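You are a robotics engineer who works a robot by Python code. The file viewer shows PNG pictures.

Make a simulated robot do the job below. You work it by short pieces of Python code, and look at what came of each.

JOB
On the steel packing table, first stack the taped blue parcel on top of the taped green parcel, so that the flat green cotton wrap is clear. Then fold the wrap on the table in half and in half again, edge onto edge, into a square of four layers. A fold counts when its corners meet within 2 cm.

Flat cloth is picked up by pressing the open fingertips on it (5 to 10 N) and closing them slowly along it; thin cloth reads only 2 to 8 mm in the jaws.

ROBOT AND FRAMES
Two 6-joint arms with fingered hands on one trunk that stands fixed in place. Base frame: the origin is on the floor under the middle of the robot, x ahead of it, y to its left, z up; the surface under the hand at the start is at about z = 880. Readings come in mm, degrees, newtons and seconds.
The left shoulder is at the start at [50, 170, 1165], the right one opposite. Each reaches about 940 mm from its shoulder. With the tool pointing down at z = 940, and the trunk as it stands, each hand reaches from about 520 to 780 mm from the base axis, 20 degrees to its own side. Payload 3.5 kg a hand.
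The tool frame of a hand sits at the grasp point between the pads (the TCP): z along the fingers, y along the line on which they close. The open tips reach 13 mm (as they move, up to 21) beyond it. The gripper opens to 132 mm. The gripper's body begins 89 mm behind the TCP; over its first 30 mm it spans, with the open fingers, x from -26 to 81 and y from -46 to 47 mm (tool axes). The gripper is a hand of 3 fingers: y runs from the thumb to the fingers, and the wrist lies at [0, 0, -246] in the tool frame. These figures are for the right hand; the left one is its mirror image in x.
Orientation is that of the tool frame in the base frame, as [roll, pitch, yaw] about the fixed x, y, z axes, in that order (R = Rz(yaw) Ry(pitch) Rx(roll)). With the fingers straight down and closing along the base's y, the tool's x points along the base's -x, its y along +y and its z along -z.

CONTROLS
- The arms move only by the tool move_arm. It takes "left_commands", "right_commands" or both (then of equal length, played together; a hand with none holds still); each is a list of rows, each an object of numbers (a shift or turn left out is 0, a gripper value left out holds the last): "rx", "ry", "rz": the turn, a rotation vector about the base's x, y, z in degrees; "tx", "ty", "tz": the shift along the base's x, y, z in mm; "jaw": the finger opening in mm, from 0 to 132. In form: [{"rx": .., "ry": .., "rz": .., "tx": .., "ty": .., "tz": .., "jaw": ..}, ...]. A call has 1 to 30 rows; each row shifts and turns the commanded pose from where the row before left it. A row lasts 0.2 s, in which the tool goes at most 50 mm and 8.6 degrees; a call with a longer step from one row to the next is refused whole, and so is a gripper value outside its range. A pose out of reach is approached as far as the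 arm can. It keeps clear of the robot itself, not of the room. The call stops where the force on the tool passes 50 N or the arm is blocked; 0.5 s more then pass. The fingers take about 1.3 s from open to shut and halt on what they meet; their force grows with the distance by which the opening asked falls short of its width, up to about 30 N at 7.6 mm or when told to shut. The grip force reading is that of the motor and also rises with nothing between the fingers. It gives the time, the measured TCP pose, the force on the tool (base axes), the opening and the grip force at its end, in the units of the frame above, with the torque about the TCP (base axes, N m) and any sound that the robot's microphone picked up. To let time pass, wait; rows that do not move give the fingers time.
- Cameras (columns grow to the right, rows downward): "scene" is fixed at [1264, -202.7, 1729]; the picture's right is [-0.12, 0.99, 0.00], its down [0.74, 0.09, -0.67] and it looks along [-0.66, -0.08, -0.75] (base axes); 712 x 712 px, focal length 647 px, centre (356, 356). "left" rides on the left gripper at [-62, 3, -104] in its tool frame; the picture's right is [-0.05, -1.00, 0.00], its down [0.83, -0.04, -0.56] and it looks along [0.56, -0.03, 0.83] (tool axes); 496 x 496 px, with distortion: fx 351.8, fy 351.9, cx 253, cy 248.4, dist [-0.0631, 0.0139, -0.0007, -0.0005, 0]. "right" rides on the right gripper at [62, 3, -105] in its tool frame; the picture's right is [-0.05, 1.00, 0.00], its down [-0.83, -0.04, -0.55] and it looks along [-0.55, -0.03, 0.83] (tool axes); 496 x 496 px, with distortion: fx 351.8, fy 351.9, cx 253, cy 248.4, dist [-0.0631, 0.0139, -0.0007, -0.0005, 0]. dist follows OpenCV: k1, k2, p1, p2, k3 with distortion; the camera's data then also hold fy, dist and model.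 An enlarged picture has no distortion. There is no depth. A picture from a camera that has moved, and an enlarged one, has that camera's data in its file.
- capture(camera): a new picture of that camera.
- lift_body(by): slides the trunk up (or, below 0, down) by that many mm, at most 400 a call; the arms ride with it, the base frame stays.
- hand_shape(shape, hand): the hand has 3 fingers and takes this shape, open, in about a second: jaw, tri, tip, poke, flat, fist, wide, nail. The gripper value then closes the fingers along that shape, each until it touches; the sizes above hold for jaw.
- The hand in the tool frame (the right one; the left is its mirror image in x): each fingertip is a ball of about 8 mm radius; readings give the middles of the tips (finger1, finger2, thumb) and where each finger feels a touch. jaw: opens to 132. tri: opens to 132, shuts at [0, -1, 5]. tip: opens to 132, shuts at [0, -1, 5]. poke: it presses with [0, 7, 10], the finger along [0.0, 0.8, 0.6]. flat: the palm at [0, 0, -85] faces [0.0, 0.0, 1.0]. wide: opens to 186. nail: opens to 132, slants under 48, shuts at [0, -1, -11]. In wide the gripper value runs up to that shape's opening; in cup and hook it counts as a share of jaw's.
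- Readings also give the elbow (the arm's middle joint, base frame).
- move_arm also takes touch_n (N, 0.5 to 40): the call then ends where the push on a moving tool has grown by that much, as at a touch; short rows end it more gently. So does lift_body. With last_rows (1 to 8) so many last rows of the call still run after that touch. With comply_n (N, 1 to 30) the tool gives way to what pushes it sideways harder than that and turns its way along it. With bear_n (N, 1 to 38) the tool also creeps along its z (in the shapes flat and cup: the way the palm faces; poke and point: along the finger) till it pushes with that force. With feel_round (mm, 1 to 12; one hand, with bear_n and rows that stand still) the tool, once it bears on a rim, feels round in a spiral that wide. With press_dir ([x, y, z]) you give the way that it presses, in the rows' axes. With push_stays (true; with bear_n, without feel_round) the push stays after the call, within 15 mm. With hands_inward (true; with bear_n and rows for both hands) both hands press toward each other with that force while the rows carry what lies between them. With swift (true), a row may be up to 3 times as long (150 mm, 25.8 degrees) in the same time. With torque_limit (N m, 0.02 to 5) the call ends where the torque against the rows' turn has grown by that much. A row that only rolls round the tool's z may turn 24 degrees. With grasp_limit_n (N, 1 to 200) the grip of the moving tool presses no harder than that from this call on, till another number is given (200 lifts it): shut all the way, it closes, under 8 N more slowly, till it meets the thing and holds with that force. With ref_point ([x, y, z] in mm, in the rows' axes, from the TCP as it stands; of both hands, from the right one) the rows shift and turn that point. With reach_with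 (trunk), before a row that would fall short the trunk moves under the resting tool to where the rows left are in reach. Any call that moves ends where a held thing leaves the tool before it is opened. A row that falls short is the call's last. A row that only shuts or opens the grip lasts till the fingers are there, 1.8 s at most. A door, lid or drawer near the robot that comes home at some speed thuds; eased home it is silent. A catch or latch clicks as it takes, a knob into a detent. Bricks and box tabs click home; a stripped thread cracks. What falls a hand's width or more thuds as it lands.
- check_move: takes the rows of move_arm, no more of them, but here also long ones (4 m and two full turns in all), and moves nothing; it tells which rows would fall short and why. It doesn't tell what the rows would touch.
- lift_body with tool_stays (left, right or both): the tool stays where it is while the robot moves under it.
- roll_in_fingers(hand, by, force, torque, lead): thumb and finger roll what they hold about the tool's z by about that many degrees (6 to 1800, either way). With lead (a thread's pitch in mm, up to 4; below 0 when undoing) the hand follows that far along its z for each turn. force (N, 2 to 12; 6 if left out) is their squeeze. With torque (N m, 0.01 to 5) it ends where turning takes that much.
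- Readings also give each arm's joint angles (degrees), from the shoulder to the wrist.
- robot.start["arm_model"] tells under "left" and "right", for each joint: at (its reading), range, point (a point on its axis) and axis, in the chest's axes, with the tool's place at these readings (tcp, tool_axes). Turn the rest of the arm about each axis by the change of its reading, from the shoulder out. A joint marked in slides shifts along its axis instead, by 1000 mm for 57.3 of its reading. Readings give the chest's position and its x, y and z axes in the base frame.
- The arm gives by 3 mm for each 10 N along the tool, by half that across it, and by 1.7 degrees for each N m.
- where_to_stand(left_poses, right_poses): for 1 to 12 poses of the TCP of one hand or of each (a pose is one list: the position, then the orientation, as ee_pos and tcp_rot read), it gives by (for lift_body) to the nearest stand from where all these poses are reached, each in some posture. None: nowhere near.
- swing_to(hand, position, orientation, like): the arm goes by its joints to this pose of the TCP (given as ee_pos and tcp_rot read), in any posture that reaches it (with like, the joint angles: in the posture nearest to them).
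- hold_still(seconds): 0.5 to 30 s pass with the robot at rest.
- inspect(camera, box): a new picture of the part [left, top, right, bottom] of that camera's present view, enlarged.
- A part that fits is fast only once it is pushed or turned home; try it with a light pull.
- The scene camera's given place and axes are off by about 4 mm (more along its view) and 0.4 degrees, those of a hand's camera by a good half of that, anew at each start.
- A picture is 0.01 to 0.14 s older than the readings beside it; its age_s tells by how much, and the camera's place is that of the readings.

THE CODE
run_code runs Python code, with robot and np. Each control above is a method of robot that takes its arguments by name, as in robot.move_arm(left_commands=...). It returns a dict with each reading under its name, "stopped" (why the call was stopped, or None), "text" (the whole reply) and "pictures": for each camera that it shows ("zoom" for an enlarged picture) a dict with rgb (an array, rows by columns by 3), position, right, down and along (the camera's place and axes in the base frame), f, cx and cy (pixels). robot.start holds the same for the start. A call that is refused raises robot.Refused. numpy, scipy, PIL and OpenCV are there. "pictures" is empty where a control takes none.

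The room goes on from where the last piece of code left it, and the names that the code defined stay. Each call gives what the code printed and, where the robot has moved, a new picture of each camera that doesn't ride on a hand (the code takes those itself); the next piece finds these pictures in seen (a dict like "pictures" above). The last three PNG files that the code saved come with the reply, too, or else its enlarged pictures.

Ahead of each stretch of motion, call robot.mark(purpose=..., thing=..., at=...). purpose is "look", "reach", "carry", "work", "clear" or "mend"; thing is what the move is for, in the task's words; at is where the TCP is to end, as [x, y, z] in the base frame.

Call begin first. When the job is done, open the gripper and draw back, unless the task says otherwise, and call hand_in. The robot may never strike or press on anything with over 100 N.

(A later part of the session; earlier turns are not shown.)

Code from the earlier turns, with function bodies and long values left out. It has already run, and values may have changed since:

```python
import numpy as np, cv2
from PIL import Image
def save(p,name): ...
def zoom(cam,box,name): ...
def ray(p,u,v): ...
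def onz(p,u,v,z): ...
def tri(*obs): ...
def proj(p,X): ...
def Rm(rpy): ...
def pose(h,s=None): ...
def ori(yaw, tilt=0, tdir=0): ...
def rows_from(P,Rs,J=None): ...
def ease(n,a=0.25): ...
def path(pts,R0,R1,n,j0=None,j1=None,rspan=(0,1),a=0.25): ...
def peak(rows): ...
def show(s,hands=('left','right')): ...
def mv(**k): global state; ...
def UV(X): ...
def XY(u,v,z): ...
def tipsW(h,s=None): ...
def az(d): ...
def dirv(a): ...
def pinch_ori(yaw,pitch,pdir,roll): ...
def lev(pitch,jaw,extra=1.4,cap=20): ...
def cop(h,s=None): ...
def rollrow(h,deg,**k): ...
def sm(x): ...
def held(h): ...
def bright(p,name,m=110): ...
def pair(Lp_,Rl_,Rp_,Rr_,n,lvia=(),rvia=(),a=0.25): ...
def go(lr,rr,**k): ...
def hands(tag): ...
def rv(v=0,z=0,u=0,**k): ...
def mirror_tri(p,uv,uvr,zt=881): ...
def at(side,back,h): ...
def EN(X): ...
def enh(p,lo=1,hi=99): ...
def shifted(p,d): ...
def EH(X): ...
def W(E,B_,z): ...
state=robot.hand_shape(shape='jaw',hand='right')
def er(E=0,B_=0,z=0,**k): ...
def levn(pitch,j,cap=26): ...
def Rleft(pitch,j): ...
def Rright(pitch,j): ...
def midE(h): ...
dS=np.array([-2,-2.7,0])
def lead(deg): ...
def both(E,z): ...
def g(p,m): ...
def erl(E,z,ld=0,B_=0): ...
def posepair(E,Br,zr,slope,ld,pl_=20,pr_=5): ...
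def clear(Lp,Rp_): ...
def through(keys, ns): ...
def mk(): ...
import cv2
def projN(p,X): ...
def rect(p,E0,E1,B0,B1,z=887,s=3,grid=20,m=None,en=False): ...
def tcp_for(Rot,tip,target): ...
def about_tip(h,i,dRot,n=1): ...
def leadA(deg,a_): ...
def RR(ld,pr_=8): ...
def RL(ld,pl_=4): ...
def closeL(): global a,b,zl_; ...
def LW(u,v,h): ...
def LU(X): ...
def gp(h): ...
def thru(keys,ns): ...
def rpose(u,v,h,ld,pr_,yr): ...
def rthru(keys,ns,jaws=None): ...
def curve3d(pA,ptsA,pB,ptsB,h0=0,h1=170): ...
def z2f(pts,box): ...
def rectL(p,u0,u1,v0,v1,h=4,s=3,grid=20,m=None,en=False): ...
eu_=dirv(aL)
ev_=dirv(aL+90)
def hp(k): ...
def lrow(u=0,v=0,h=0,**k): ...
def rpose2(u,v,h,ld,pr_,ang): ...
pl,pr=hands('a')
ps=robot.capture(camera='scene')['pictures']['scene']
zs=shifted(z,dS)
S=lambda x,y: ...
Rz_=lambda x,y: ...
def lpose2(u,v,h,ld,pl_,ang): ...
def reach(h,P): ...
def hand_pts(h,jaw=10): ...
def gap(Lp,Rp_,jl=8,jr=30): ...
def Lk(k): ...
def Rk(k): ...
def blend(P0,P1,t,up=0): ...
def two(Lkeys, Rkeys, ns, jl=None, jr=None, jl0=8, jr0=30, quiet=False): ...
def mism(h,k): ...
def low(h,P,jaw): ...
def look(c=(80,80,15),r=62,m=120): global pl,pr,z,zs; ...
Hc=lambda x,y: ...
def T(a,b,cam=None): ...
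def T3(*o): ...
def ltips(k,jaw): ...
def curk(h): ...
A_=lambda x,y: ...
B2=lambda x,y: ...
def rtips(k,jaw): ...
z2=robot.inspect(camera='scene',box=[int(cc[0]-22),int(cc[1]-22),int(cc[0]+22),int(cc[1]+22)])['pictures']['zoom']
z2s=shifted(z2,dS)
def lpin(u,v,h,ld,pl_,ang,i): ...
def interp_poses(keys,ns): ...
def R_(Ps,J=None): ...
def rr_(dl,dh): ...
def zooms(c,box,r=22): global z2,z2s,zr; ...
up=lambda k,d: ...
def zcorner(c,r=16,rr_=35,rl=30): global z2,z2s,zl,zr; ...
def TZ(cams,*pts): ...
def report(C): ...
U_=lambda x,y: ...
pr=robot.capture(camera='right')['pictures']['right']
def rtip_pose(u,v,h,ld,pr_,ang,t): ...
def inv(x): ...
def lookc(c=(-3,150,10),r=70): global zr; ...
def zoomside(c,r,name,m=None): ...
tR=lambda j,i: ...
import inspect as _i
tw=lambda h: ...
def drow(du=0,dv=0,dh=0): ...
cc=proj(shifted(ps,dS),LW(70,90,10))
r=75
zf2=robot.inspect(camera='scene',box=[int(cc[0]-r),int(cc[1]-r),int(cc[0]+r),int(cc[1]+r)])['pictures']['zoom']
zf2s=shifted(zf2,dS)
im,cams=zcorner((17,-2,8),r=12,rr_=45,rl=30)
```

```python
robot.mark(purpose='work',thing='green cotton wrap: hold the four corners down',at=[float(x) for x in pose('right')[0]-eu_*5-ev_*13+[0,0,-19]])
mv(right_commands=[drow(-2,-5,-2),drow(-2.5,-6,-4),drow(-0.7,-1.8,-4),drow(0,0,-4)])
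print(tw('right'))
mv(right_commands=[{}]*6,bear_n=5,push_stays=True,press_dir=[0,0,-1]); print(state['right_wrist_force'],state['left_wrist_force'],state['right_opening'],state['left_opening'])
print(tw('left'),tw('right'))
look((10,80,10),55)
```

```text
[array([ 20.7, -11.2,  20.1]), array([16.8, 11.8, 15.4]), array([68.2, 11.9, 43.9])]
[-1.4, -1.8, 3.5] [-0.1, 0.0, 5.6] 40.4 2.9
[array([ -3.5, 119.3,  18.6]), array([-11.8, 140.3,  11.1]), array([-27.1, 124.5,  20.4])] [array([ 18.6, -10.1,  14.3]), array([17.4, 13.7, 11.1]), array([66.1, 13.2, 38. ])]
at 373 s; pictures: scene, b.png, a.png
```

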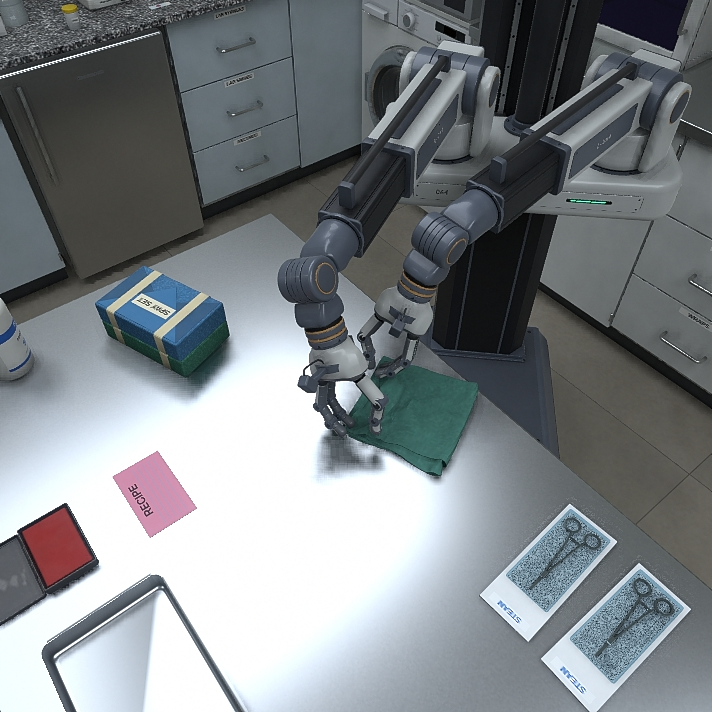

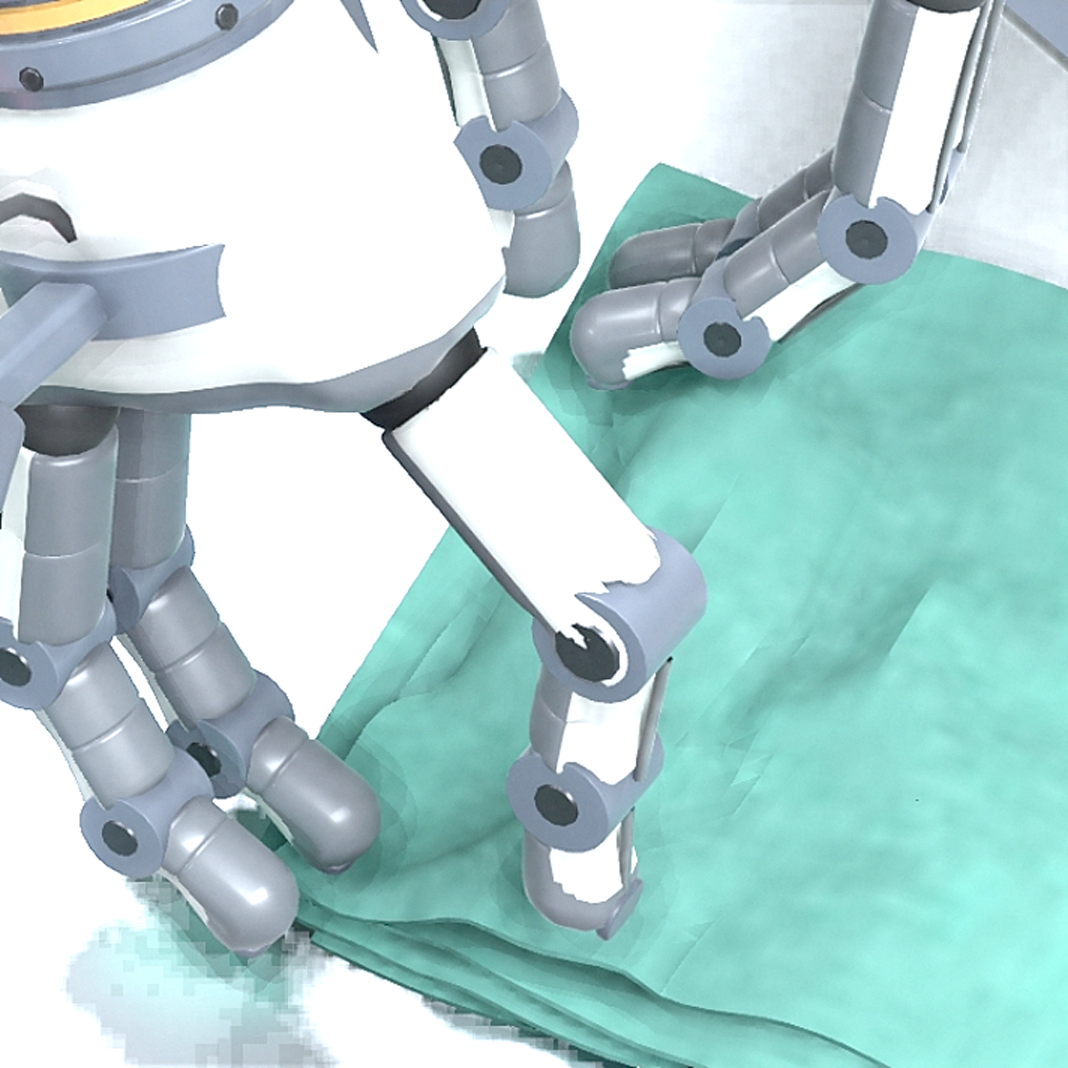

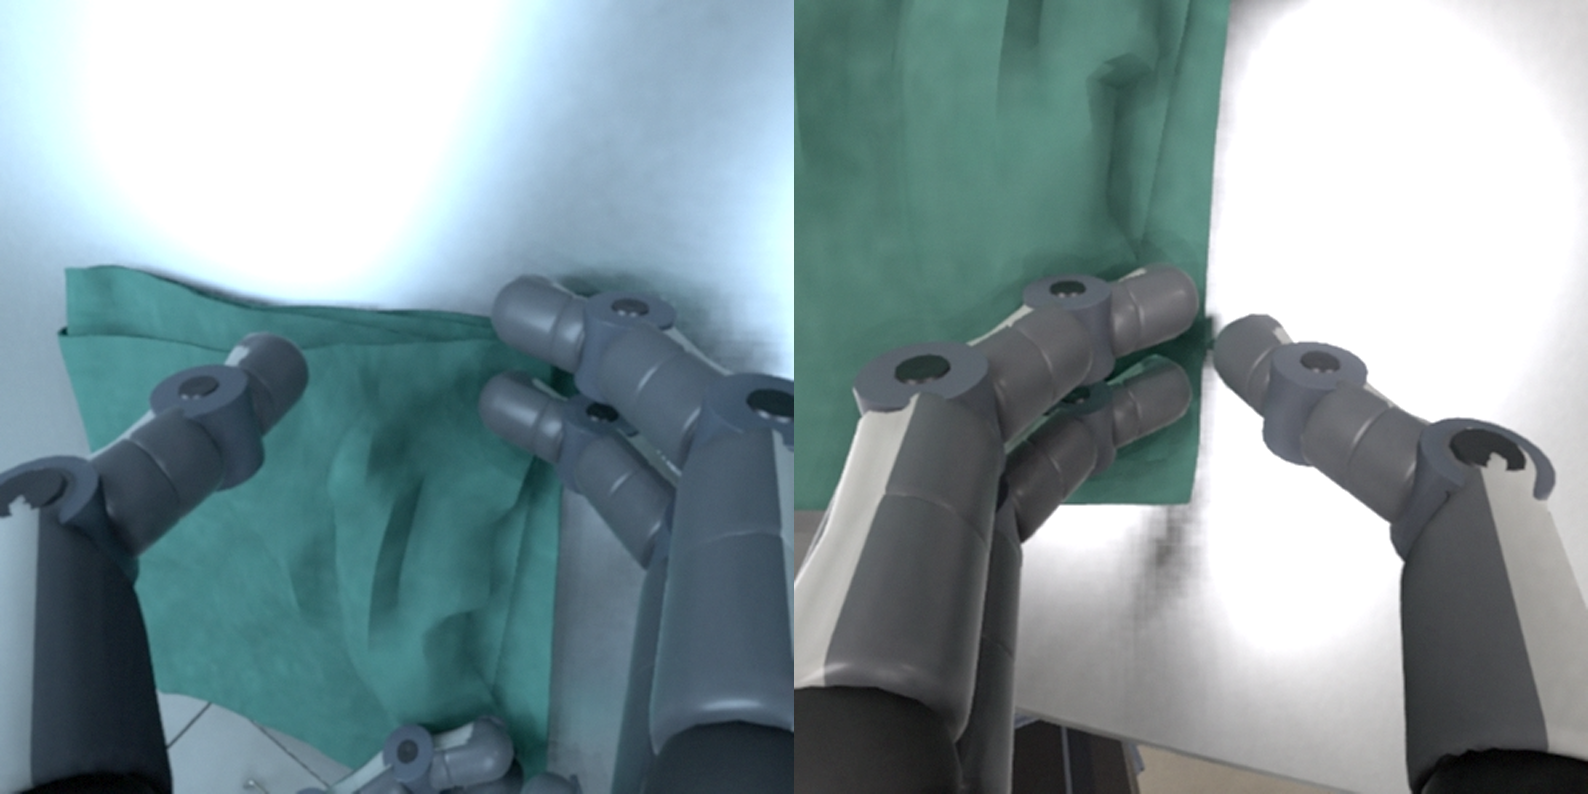

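```python
robot.mark(purpose='work',thing='green cotton wrap: stroke the crease corner onto the lower one',at=[float(x) for x in pose('left')[0]-eu_*7+ev_*17])
dd=np.array([-0.375,0.927])
mv(left_commands=[drow(0,0,0.8),{}]+[drow(*(dd*s)) for s in (2.5,4,4,4,3.5)]+[{}],bear_n=1.8,press_dir=[0,0,-1]); print(state['stopped'],state['left_wrist_force'],state['right_wrist_force'],state['right_opening'],state['left_opening'])
print(tw('left'),tw('right'))
look((0,130,10),35)
im,cams=zcorner((-18,160,10),r=14,rr_=30,rl=70); Image.fromarray(im).save('c.png')
```

```text
None [0.2, -0.8, 2.0] [0.6, 1.7, 6.4] 40.6 3.0
[array([-11.4, 134.3,  21.1]), array([-18.8, 154.5,  12. ]), array([-34.9, 139.5,  22.9])] [array([19.4, -9.9, 14.4]), array([17.3, 14.1, 10.3]), array([67. , 13.3, 38.2])]
at 375 s; pictures: scene, b.png, a.png, c.png
```

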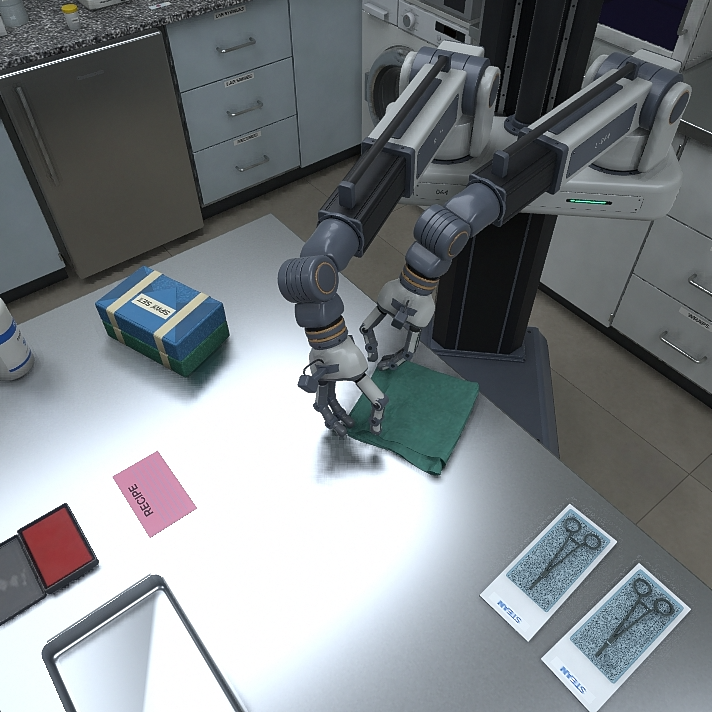

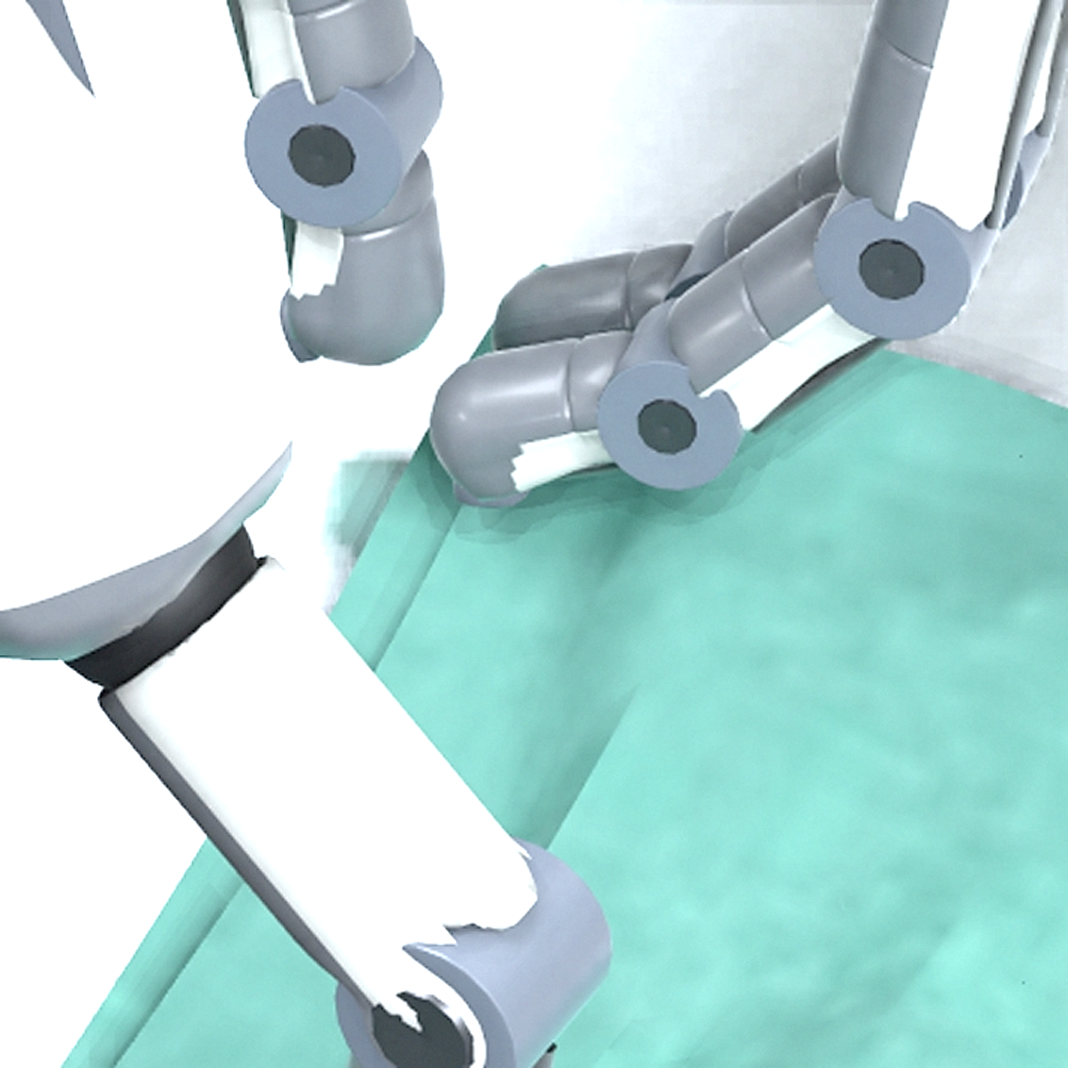

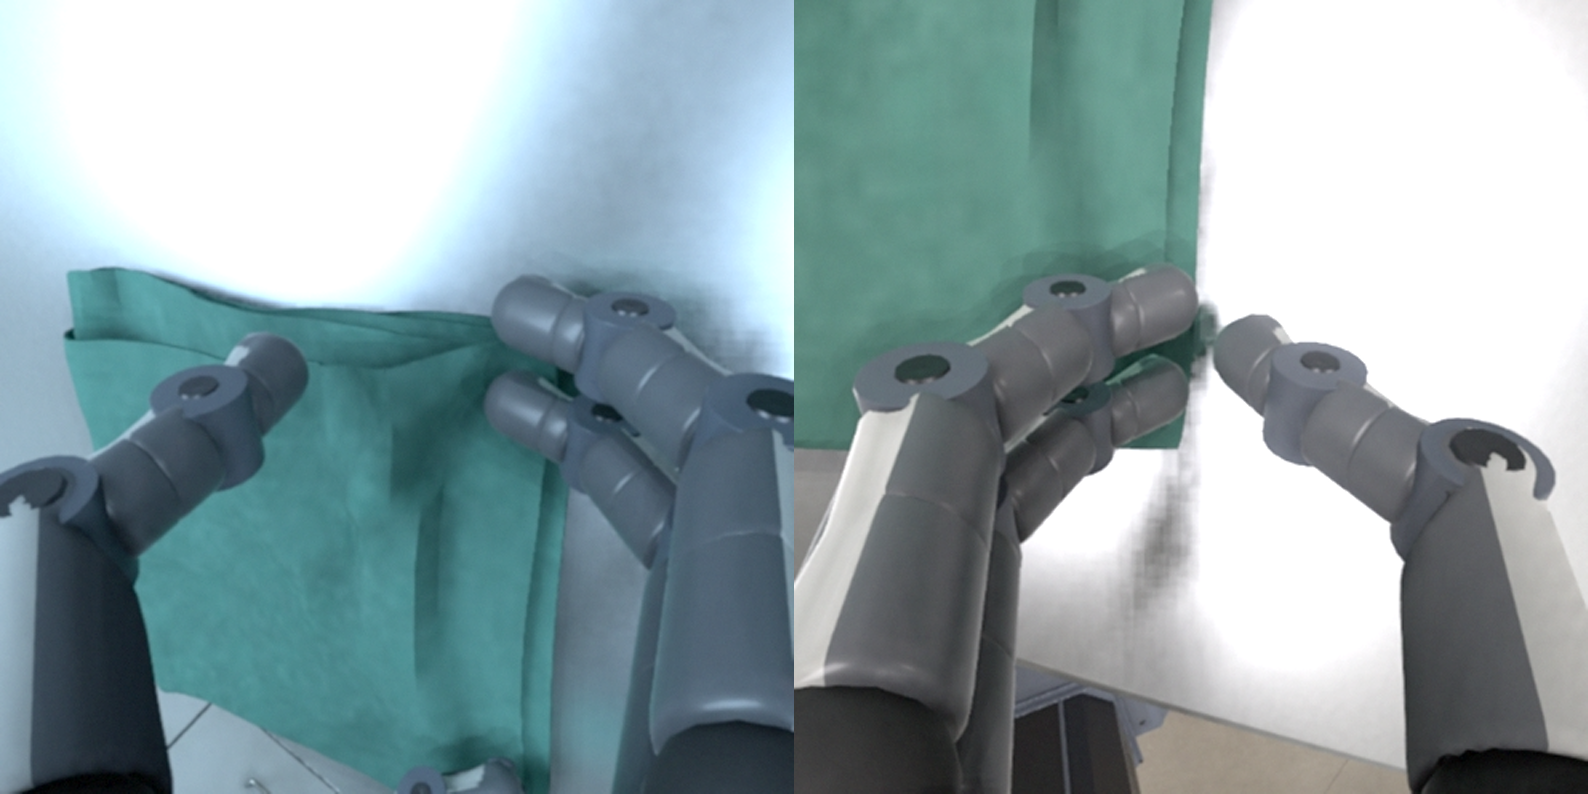

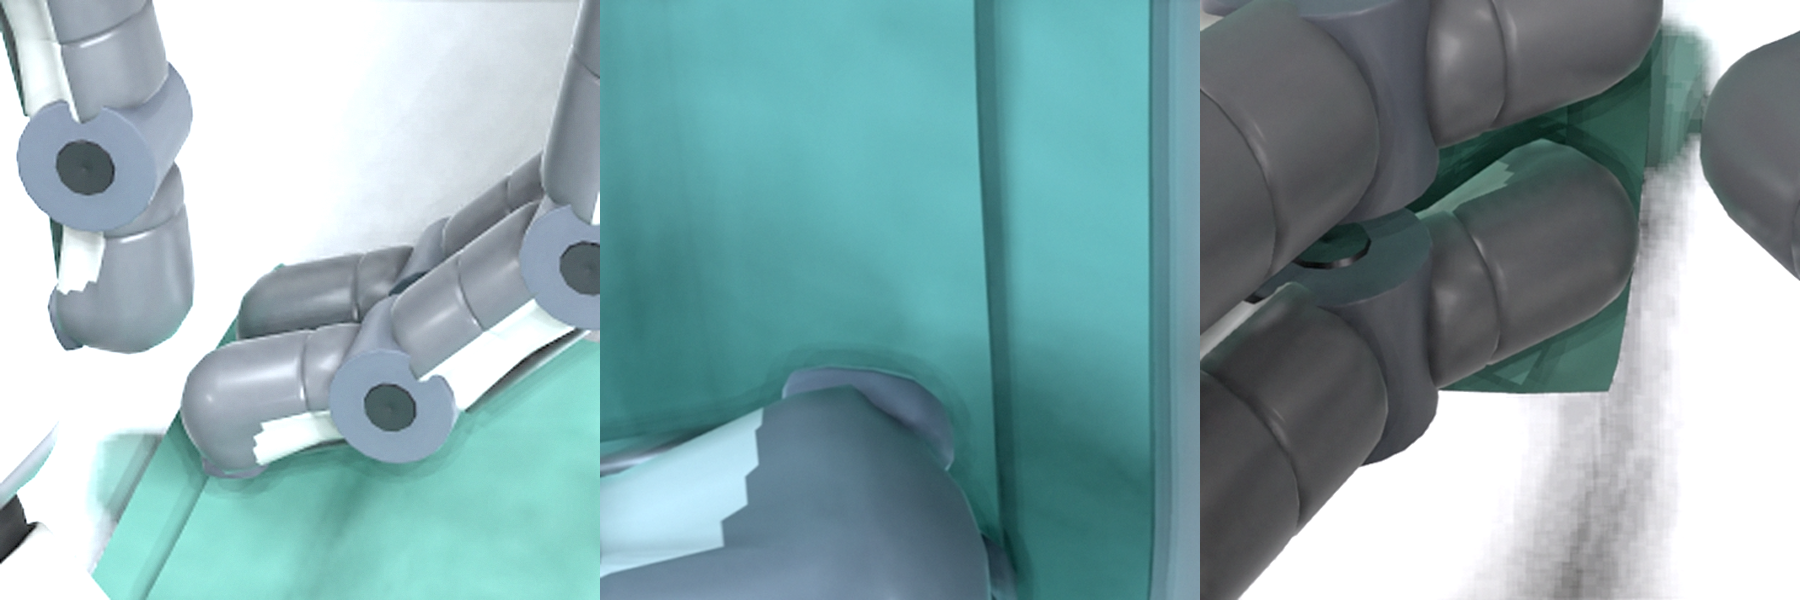

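```python
zl=robot.inspect(camera='left',box=[185,225,260,300])['pictures']['zoom']
Image.fromarray(cv2.resize(g(zl,80),(1000,1000),interpolation=cv2.INTER_CUBIC)).save('c.png')
cc=proj(shifted(ps,dS),LW(70,90,10)); r=75
zf2=robot.inspect(camera='scene',box=[int(cc[0]-r),int(cc[1]-r),int(cc[0]+r),int(cc[1]+r)])['pictures']['zoom']; zf2s=shifted(zf2,dS)
Image.fromarray(rectL(zf2s,-50,210,-30,230,h=10,s=4,m=120)).save('a.png')
Image.fromarray(np.hstack([rectL(pl,-50,40,40,190,h=9,s=6,grid=10,m=110),rectL(pr,-50,40,40,190,h=9,s=6,grid=10,m=130)])).save('b.png')
```

```text
at 375 s; pictures: c.png, a.png, b.png
```

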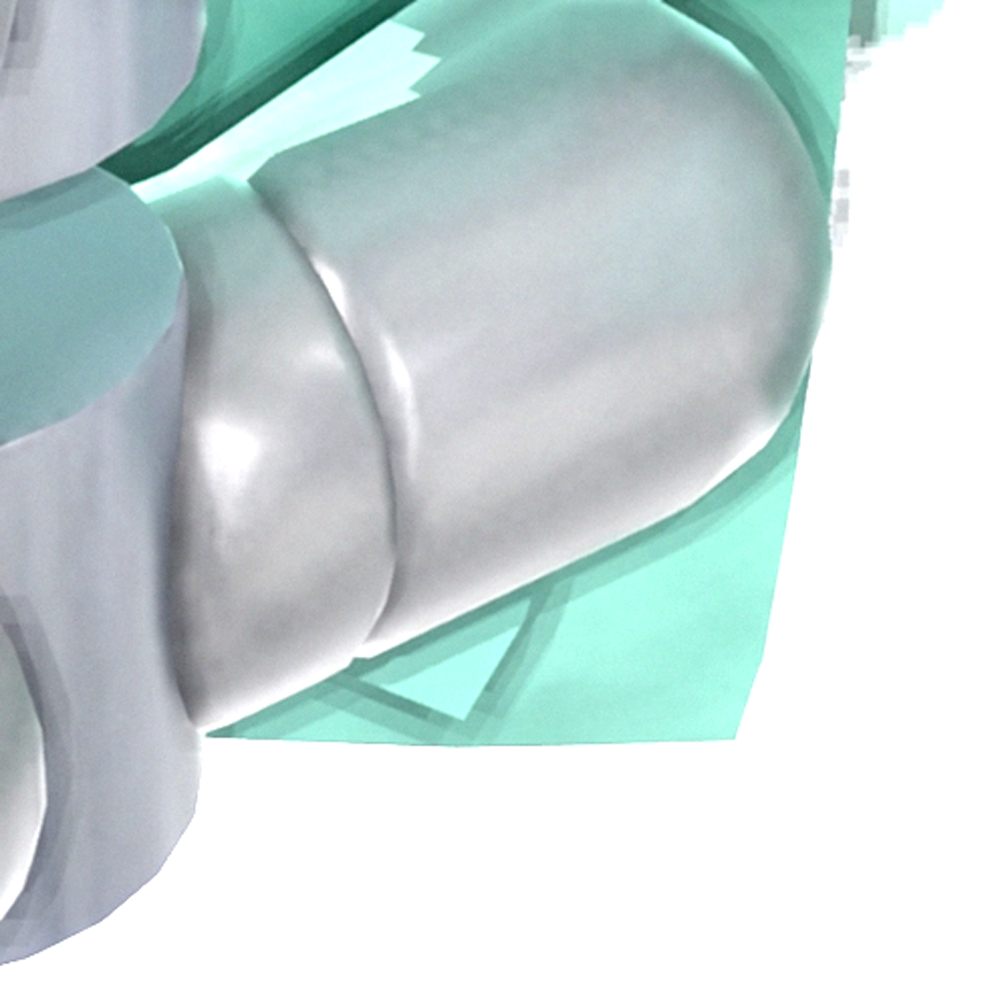

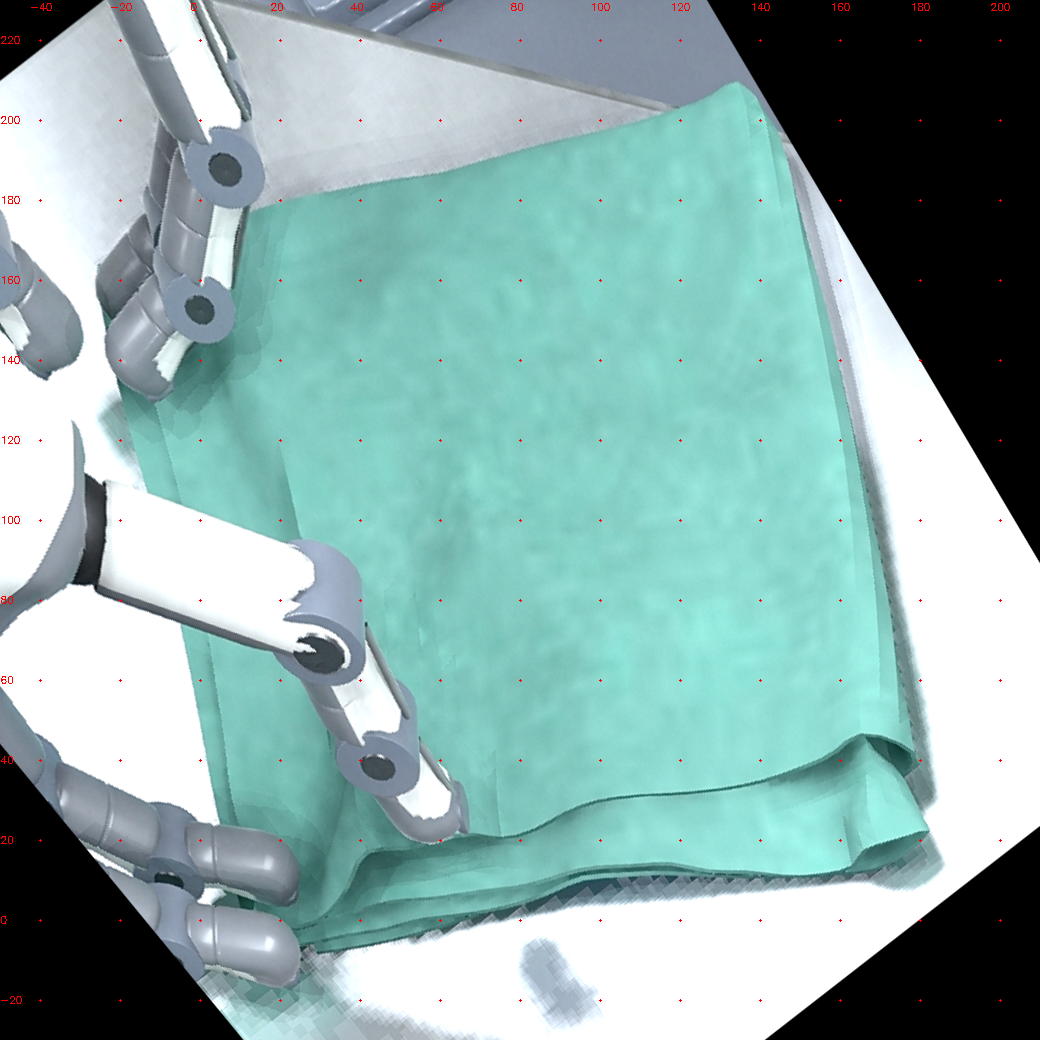

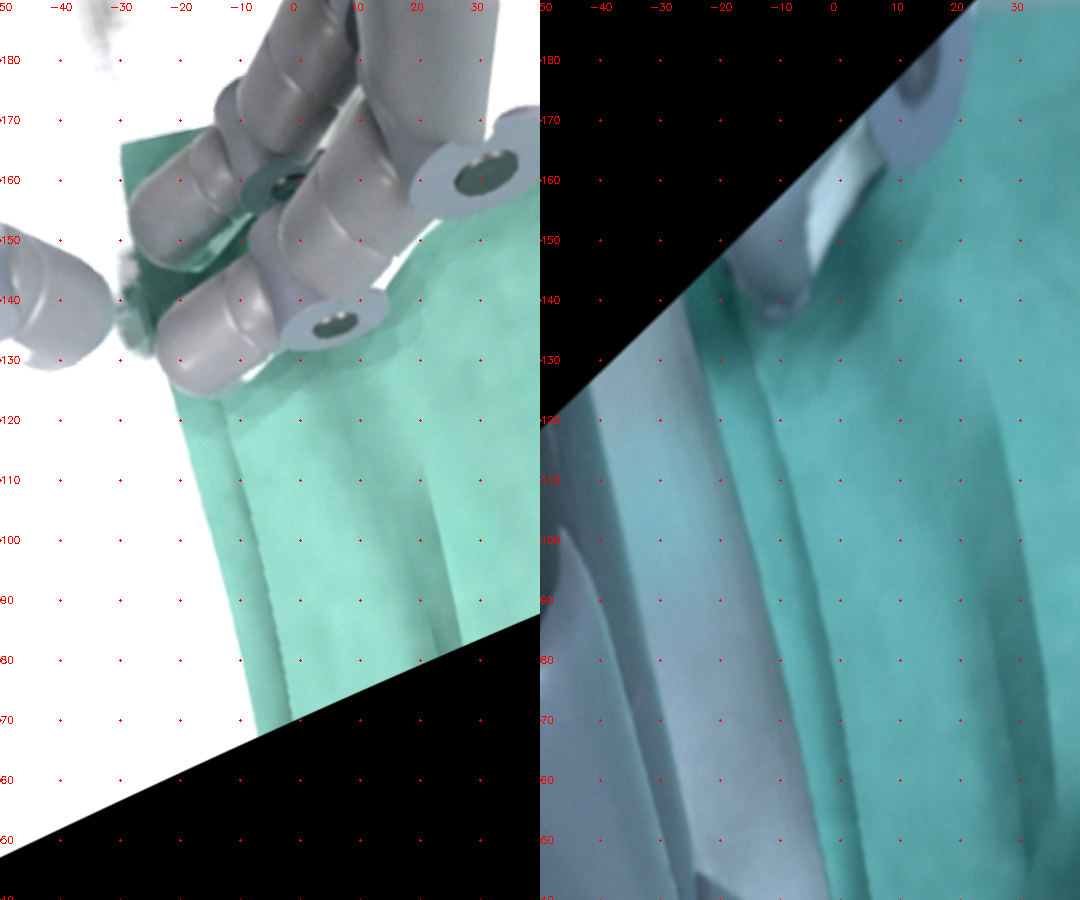

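```python
oL2=(-10,27,12)
Lkeys=[pose('left'),lpin(-15,153,36,-15,20,15,1),lpin(70,115,50,-13,24,14,1),lpin(122,45,24,*oL2,1)]
Ls=interp_poses(Lkeys,[3,5,6]); Rp=pose('right')
for a in Ls: print(clear(a,Rp),gap(a,Rp,3,40),reach('left',a),low('left',a,3)[0],LU(a[0]+a[1].apply(state['left_fingertips'][1])).round())
for u_,v_ in ((122,44),(132,44),(140,45)):
    Lp=lpin(u_,v_,12,*oL2,1); print([LU(Lp[0]+Lp[1].apply(t)).round(0) for t in state['left_fingertips']],reach('left',Lp))
    for o in ((26,-13,13),(30,-13,-10),(35,-13,-30),(32,-10,0)):
        Rq=rtip_pose(50,6,11,*o,tR(40,1)); print('   ',o,clear(Lp,Rq),gap(Lp,Rq,3,40),reach('right',Rq),[LU(Rq[0]+Rq[1].apply(t)).round(0) for t in state['right_fingertips']])
print(robot.check_move(left_commands=R_(Ls))['text'])
```

```text
132 (54, (-66, 3, -112), (0, -20, -115)) 536 5.8 [-19. 154.  12.]
131 (52, (-66, 3, -112), (0, 0, -160)) 536 15.4 [-18. 154.  22.]
132 (52, (-66, 3, -112), (0, 0, -160)) 536 23.7 [-17. 154.  30.]
134 (51, (-66, 3, -112), (0, 0, -160)) 537 29.7 [-15. 153.  36.]
141 (54, (-66, 3, -112), (0, 0, -160)) 536 33.9 [ -6. 150.  40.]
156 (61, (-66, 3, -112), (0, -17, -130)) 538 37.7 [ 12. 144.  44.]
174 (67, (-66, 3, -112), (0, -20, -115)) 542 40.8 [ 34. 136.  47.]
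191 (58, (0, -51, -47), (0, -20, -115)) 548 42.9 [ 55. 126.  49.]
201 (50, (0, -51, -47), (0, -20, -115)) 557 43.6 [ 70. 115.  50.]
206 (42, (0, -51, -47), (0, -20, -115)) 567 42.8 [ 80. 104.  49.]
211 (36, (0, -10, 4), (0, -45, -25)) 577 40.5 [89. 92. 47.]
215 (26, (0, -21, -11), (0, -49, -32)) 588 36.7 [98. 80. 43.]
219 (17, (0, -39, -32), (0, -58, -47)) 598 31.6 [106.  69.  38.]
222 (8, (0, -45, -40), (0, -58, -47)) 609 25.2 [114.  57.  32.]
225 (-2, (0, -51, -47), (0, -58, -47)) 620 17.5 [122.  45.  24.]
[array([128.,  25.,  24.]), array([122.,  44.,  12.]), array([104.,  30.,  22.])] 622
    (26, -13, 13) 197 (5, (0, -15, -3), (0, -28, 4)) 587 [array([ 53., -17.,  16.]), array([51.,  7., 11.]), array([101.,   6.,  39.])]
    (30, -13, -10) 186 (25, (0, -15, -3), (0, -28, 4)) 553 [array([ 44., -16.,  15.]), array([52.,  6., 12.]), array([ 95., -13.,  43.])]
    (35, -13, -30) 167 (25, (0, -43, -72), (0, -20, -115)) 522 [array([ 36., -13.,  15.]), array([52.,  6., 12.]), array([ 83., -26.,  47.])]
    (32, -10, 0) 210 (17, (0, -15, -3), (0, -28, 4)) 577 [array([ 48., -17.,  14.]), array([51.,  7., 12.]), array([97., -6., 44.])]
[array([138.,  25.,  24.]), array([132.,  44.,  12.]), array([114.,  30.,  22.])] 623
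    (26, -13, 13) 207 (6, (0, -21, -11), (0, -32, -3)) 587 [array([ 53., -17.,  16.]), array([51.,  7., 11.]), array([101.,   6.,  39.])]
    (30, -13, -10) 196 (26, (0, -27, -18), (0, -32, -3)) 553 [array([ 44., -16.,  15.]), array([52.,  6., 12.]), array([ 95., -13.,  43.])]
    (35, -13, -30) 176 (32, (0, -43, -72), (0, -20, -115)) 522 [array([ 36., -13.,  15.]), array([52.,  6., 12.]), array([ 83., -26.,  47.])]
    (32, -10, 0) 220 (19, (0, -21, -11), (0, -28, 4)) 577 [array([ 48., -17.,  14.]), array([51.,  7., 12.]), array([97., -6., 44.])]
[array([146.,  26.,  24.]), array([140.,  45.,  12.]), array([122.,  31.,  22.])] 622
    (26, -13, 13) 215 (8, (0, -33, -25), (0, -37, -11)) 587 [array([ 53., -17.,  16.]), array([51.,  7., 11.]), array([101.,   6.,  39.])]
    (30, -13, -10) 204 (28, (0, -33, -25), (0, -37, -11)) 553 [array([ 44., -16.,  15.]), array([52.,  6., 12.]), array([ 95., -13.,  43.])]
    (35, -13, -30) 184 (38, (0, -43, -72), (0, -20, -115)) 522 [array([ 36., -13.,  15.]), array([52.,  6., 12.]), array([ 83., -26.,  47.])]
    (32, -10, 0) 228 (21, (0, -27, -18), (0, -32, -3)) 577 [array([ 48., -17.,  14.]), array([51.,  7., 12.]), array([97., -6., 44.])]
every row is in reach
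left fingertips at the last pose, as now bent (base frame): [[709.0, -183.0, 914.0], [688.0, -177.0, 902.0], [691.0, -199.0, 913.0]]
at 375 s; pictures: scene
```

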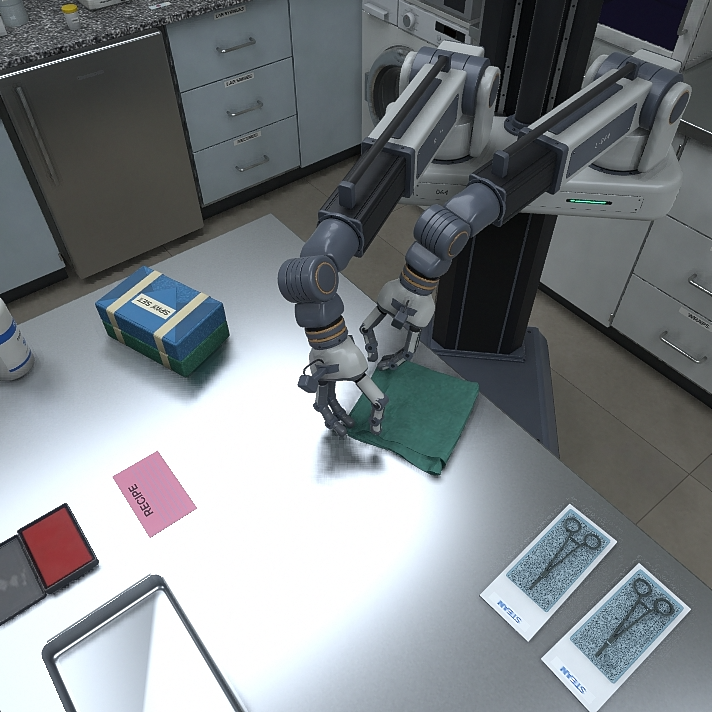

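```python
res=[]
for ld in (-10,-15,-20,-25):
  for p_ in (18,25,32):
    for a_ in (-45,-30,-15,0,15):
        Lp=lpin(126,44,12,ld,p_,a_,1); Lh=lpin(126,44,26,ld,p_,a_,1)
        t=[LU(Lp[0]+Lp[1].apply(t)).round(0) for t in state['left_fingertips']]
        Rq=rtip_pose(50,6,11,30,-13,-10,tR(40,1)); Lp2=lpin(136,44,12,ld,p_,a_,1)
        g1=min(gap(Lp,Rp,3,40)[0],gap(Lh,Rp,3,40)[0]); g2=gap(Lp2,Rq,3,40)[0]
        if g1>=18 and min(t[0][2],t[2][2])>=19: print(ld,p_,a_,'gap',g1,g2,'reach',reach('left',Lp),'clear',clear(Lp,Rp),clear(Lp2,Rq),t[0],t[2])
```

```text
-10 18 -45 gap 23 17 reach 711 clear 272 236 [111.  28.  20.] [104.  51.  21.]
-10 18 -30 gap 25 23 reach 692 clear 267 233 [116.  25.  20.] [103.  45.  21.]
-10 25 -45 gap 25 30 reach 693 clear 295 260 [112.  28.  23.] [105.  51.  22.]
-10 25 -30 gap 26 30 reach 669 clear 285 252 [117.  25.  23.] [104.  46.  22.]
-10 25 -15 gap 19 32 reach 650 clear 269 238 [122.  24.  23.] [104.  40.  22.]
-10 32 -45 gap 26 31 reach 677 clear 318 284 [114.  29.  25.] [105.  52.  23.]
-10 32 -30 gap 27 31 reach 648 clear 303 271 [118.  27.  25.] [104.  46.  23.]
-10 32 -15 gap 22 33 reach 624 clear 280 251 [123.  25.  25.] [104.  40.  23.]
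-15 18 -45 gap 24 20 reach 728 clear 283 246 [112.  27.  20.] [105.  50.  22.]
-15 18 -30 gap 24 28 reach 706 clear 282 247 [117.  24.  20.] [104.  45.  22.]
-15 25 -45 gap 25 30 reach 710 clear 306 270 [113.  28.  23.] [105.  51.  24.]
-15 25 -30 gap 26 30 reach 682 clear 300 266 [118.  25.  23.] [104.  45.  24.]
-15 25 -15 gap 19 33 reach 658 clear 287 255 [123.  24.  23.] [105.  39.  24.]
-15 32 -45 gap 26 31 reach 693 clear 328 293 [115.  28.  25.] [106.  51.  25.]
-15 32 -30 gap 27 31 reach 660 clear 317 284 [119.  26.  25.] [105.  46.  25.]
-15 32 -15 gap 23 33 reach 633 clear 297 267 [124.  25.  25.] [105.  40.  25.]
-20 18 -45 gap 24 24 reach 745 clear 293 255 [112.  27.  20.] [105.  50.  24.]
-20 18 -30 gap 24 30 reach 719 clear 297 260 [117.  24.  20.] [105.  44.  24.]
-20 25 -45 gap 26 30 reach 727 clear 316 279 [114.  27.  23.] [106.  50.  25.]
-20 25 -30 gap 26 31 reach 696 clear 314 279 [119.  25.  23.] [105.  45.  25.]
-20 25 -15 gap 20 33 reach 667 clear 304 271 [124.  23.  23.] [106.  39.  25.]
-20 32 -45 gap 27 30 reach 709 clear 338 301 [115.  28.  25.] [107.  50.  26.]
-20 32 -30 gap 27 32 reach 673 clear 330 297 [120.  25.  25.] [106.  45.  26.]
-20 32 -15 gap 24 34 reach 641 clear 314 283 [125.  25.  25.] [106.  40.  26.]
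-25 18 -45 gap 25 28 reach 762 clear 304 264 [113.  26.  20.] [106.  49.  26.]
-25 18 -30 gap 24 31 reach 733 clear 312 274 [118.  24.  20.] [106.  44.  26.]
-25 25 -45 gap 26 30 reach 743 clear 327 288 [114.  26.  22.] [107.  49.  27.]
-25 25 -30 gap 27 31 reach 709 clear 329 292 [119.  24.  22.] [106.  44.  27.]
-25 25 -15 gap 21 34 reach 676 clear 322 288 [125.  23.  22.] [107.  39.  27.]
-25 32 -45 gap 28 30 reach 725 clear 348 310 [116.  27.  24.] [108.  49.  28.]
-25 32 -30 gap 27 32 reach 687 clear 344 309 [121.  25.  24.] [107.  44.  28.]
-25 32 -15 gap 25 35 reach 650 clear 330 298 [126.  24.  24.] [108.  40.  28.]
at 375 s; pictures: none, as the robot has not moved
```

```python
oL2=(-10,27,-27)
Lkeys=[pose('left'),lpin(-15,153,36,-15,20,13,1),lpin(75,115,50,-12,24,-10,1),lpin(122,44,26,*oL2,1)]
Ls=interp_poses(Lkeys,[3,5,6]); Rp=pose('right')
print([(clear(a,Rp),gap(a,Rp,3,40)[0],reach('left',a)) for a in Ls])
lr=R_(Ls)
c=robot.check_move(left_commands=lr)['text']; print(c)
if 'every row is in reach' in c and min(gap(a,Rp,3,40)[0] for a in Ls)>=18:
    robot.mark(purpose='reach',thing='green cotton wrap: top layer near the fold',at=[float(x) for x in Ls[-1][0]])
    mv(left_commands=lr); print(state['stopped'],state['left_wrist_force'],state['right_wrist_force'],state['right_opening'],state['left_opening'])
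    print(tw('left'),tw('right'))
    look((70,80,10),66)
    im,cams=zcorner((-18,160,10),r=14,rr_=30,rl=30); Image.fromarray(cv2.resize(g(z2,110),(1000,1000),interpolation=cv2.INTER_CUBIC)).save('c.png')
```

```text
[(132, 54, 536), (132, 52, 536), (134, 51, 537), (137, 50, 538), (150, 50, 538), (172, 55, 542), (198, 60, 549), (221, 62, 560), (237, 51, 573), (245, 41, 587), (254, 32, 600), (262, 26, 614), (269, 23, 628), (276, 23, 642), (283, 22, 657)]
every row is in reach
left fingertips at the last pose, as now bent (base frame): [[701.0, -194.0, 916.0], [689.0, -177.0, 904.0], [677.0, -196.0, 915.0]]
None [0.4, -0.2, 0.1] [0.4, -0.2, 5.1] 40.9 3.3
[array([115.3,  25.1,  34.9]), array([122.5,  45.4,  24. ]), array([100.7,  44.3,  33.5])] [array([ 20.8, -10.6,  16.7]), array([17.2, 12.2, 12.4]), array([68.5, 12.6, 40.1])]
at 378 s; pictures: scene, b.png, a.png, c.png
```

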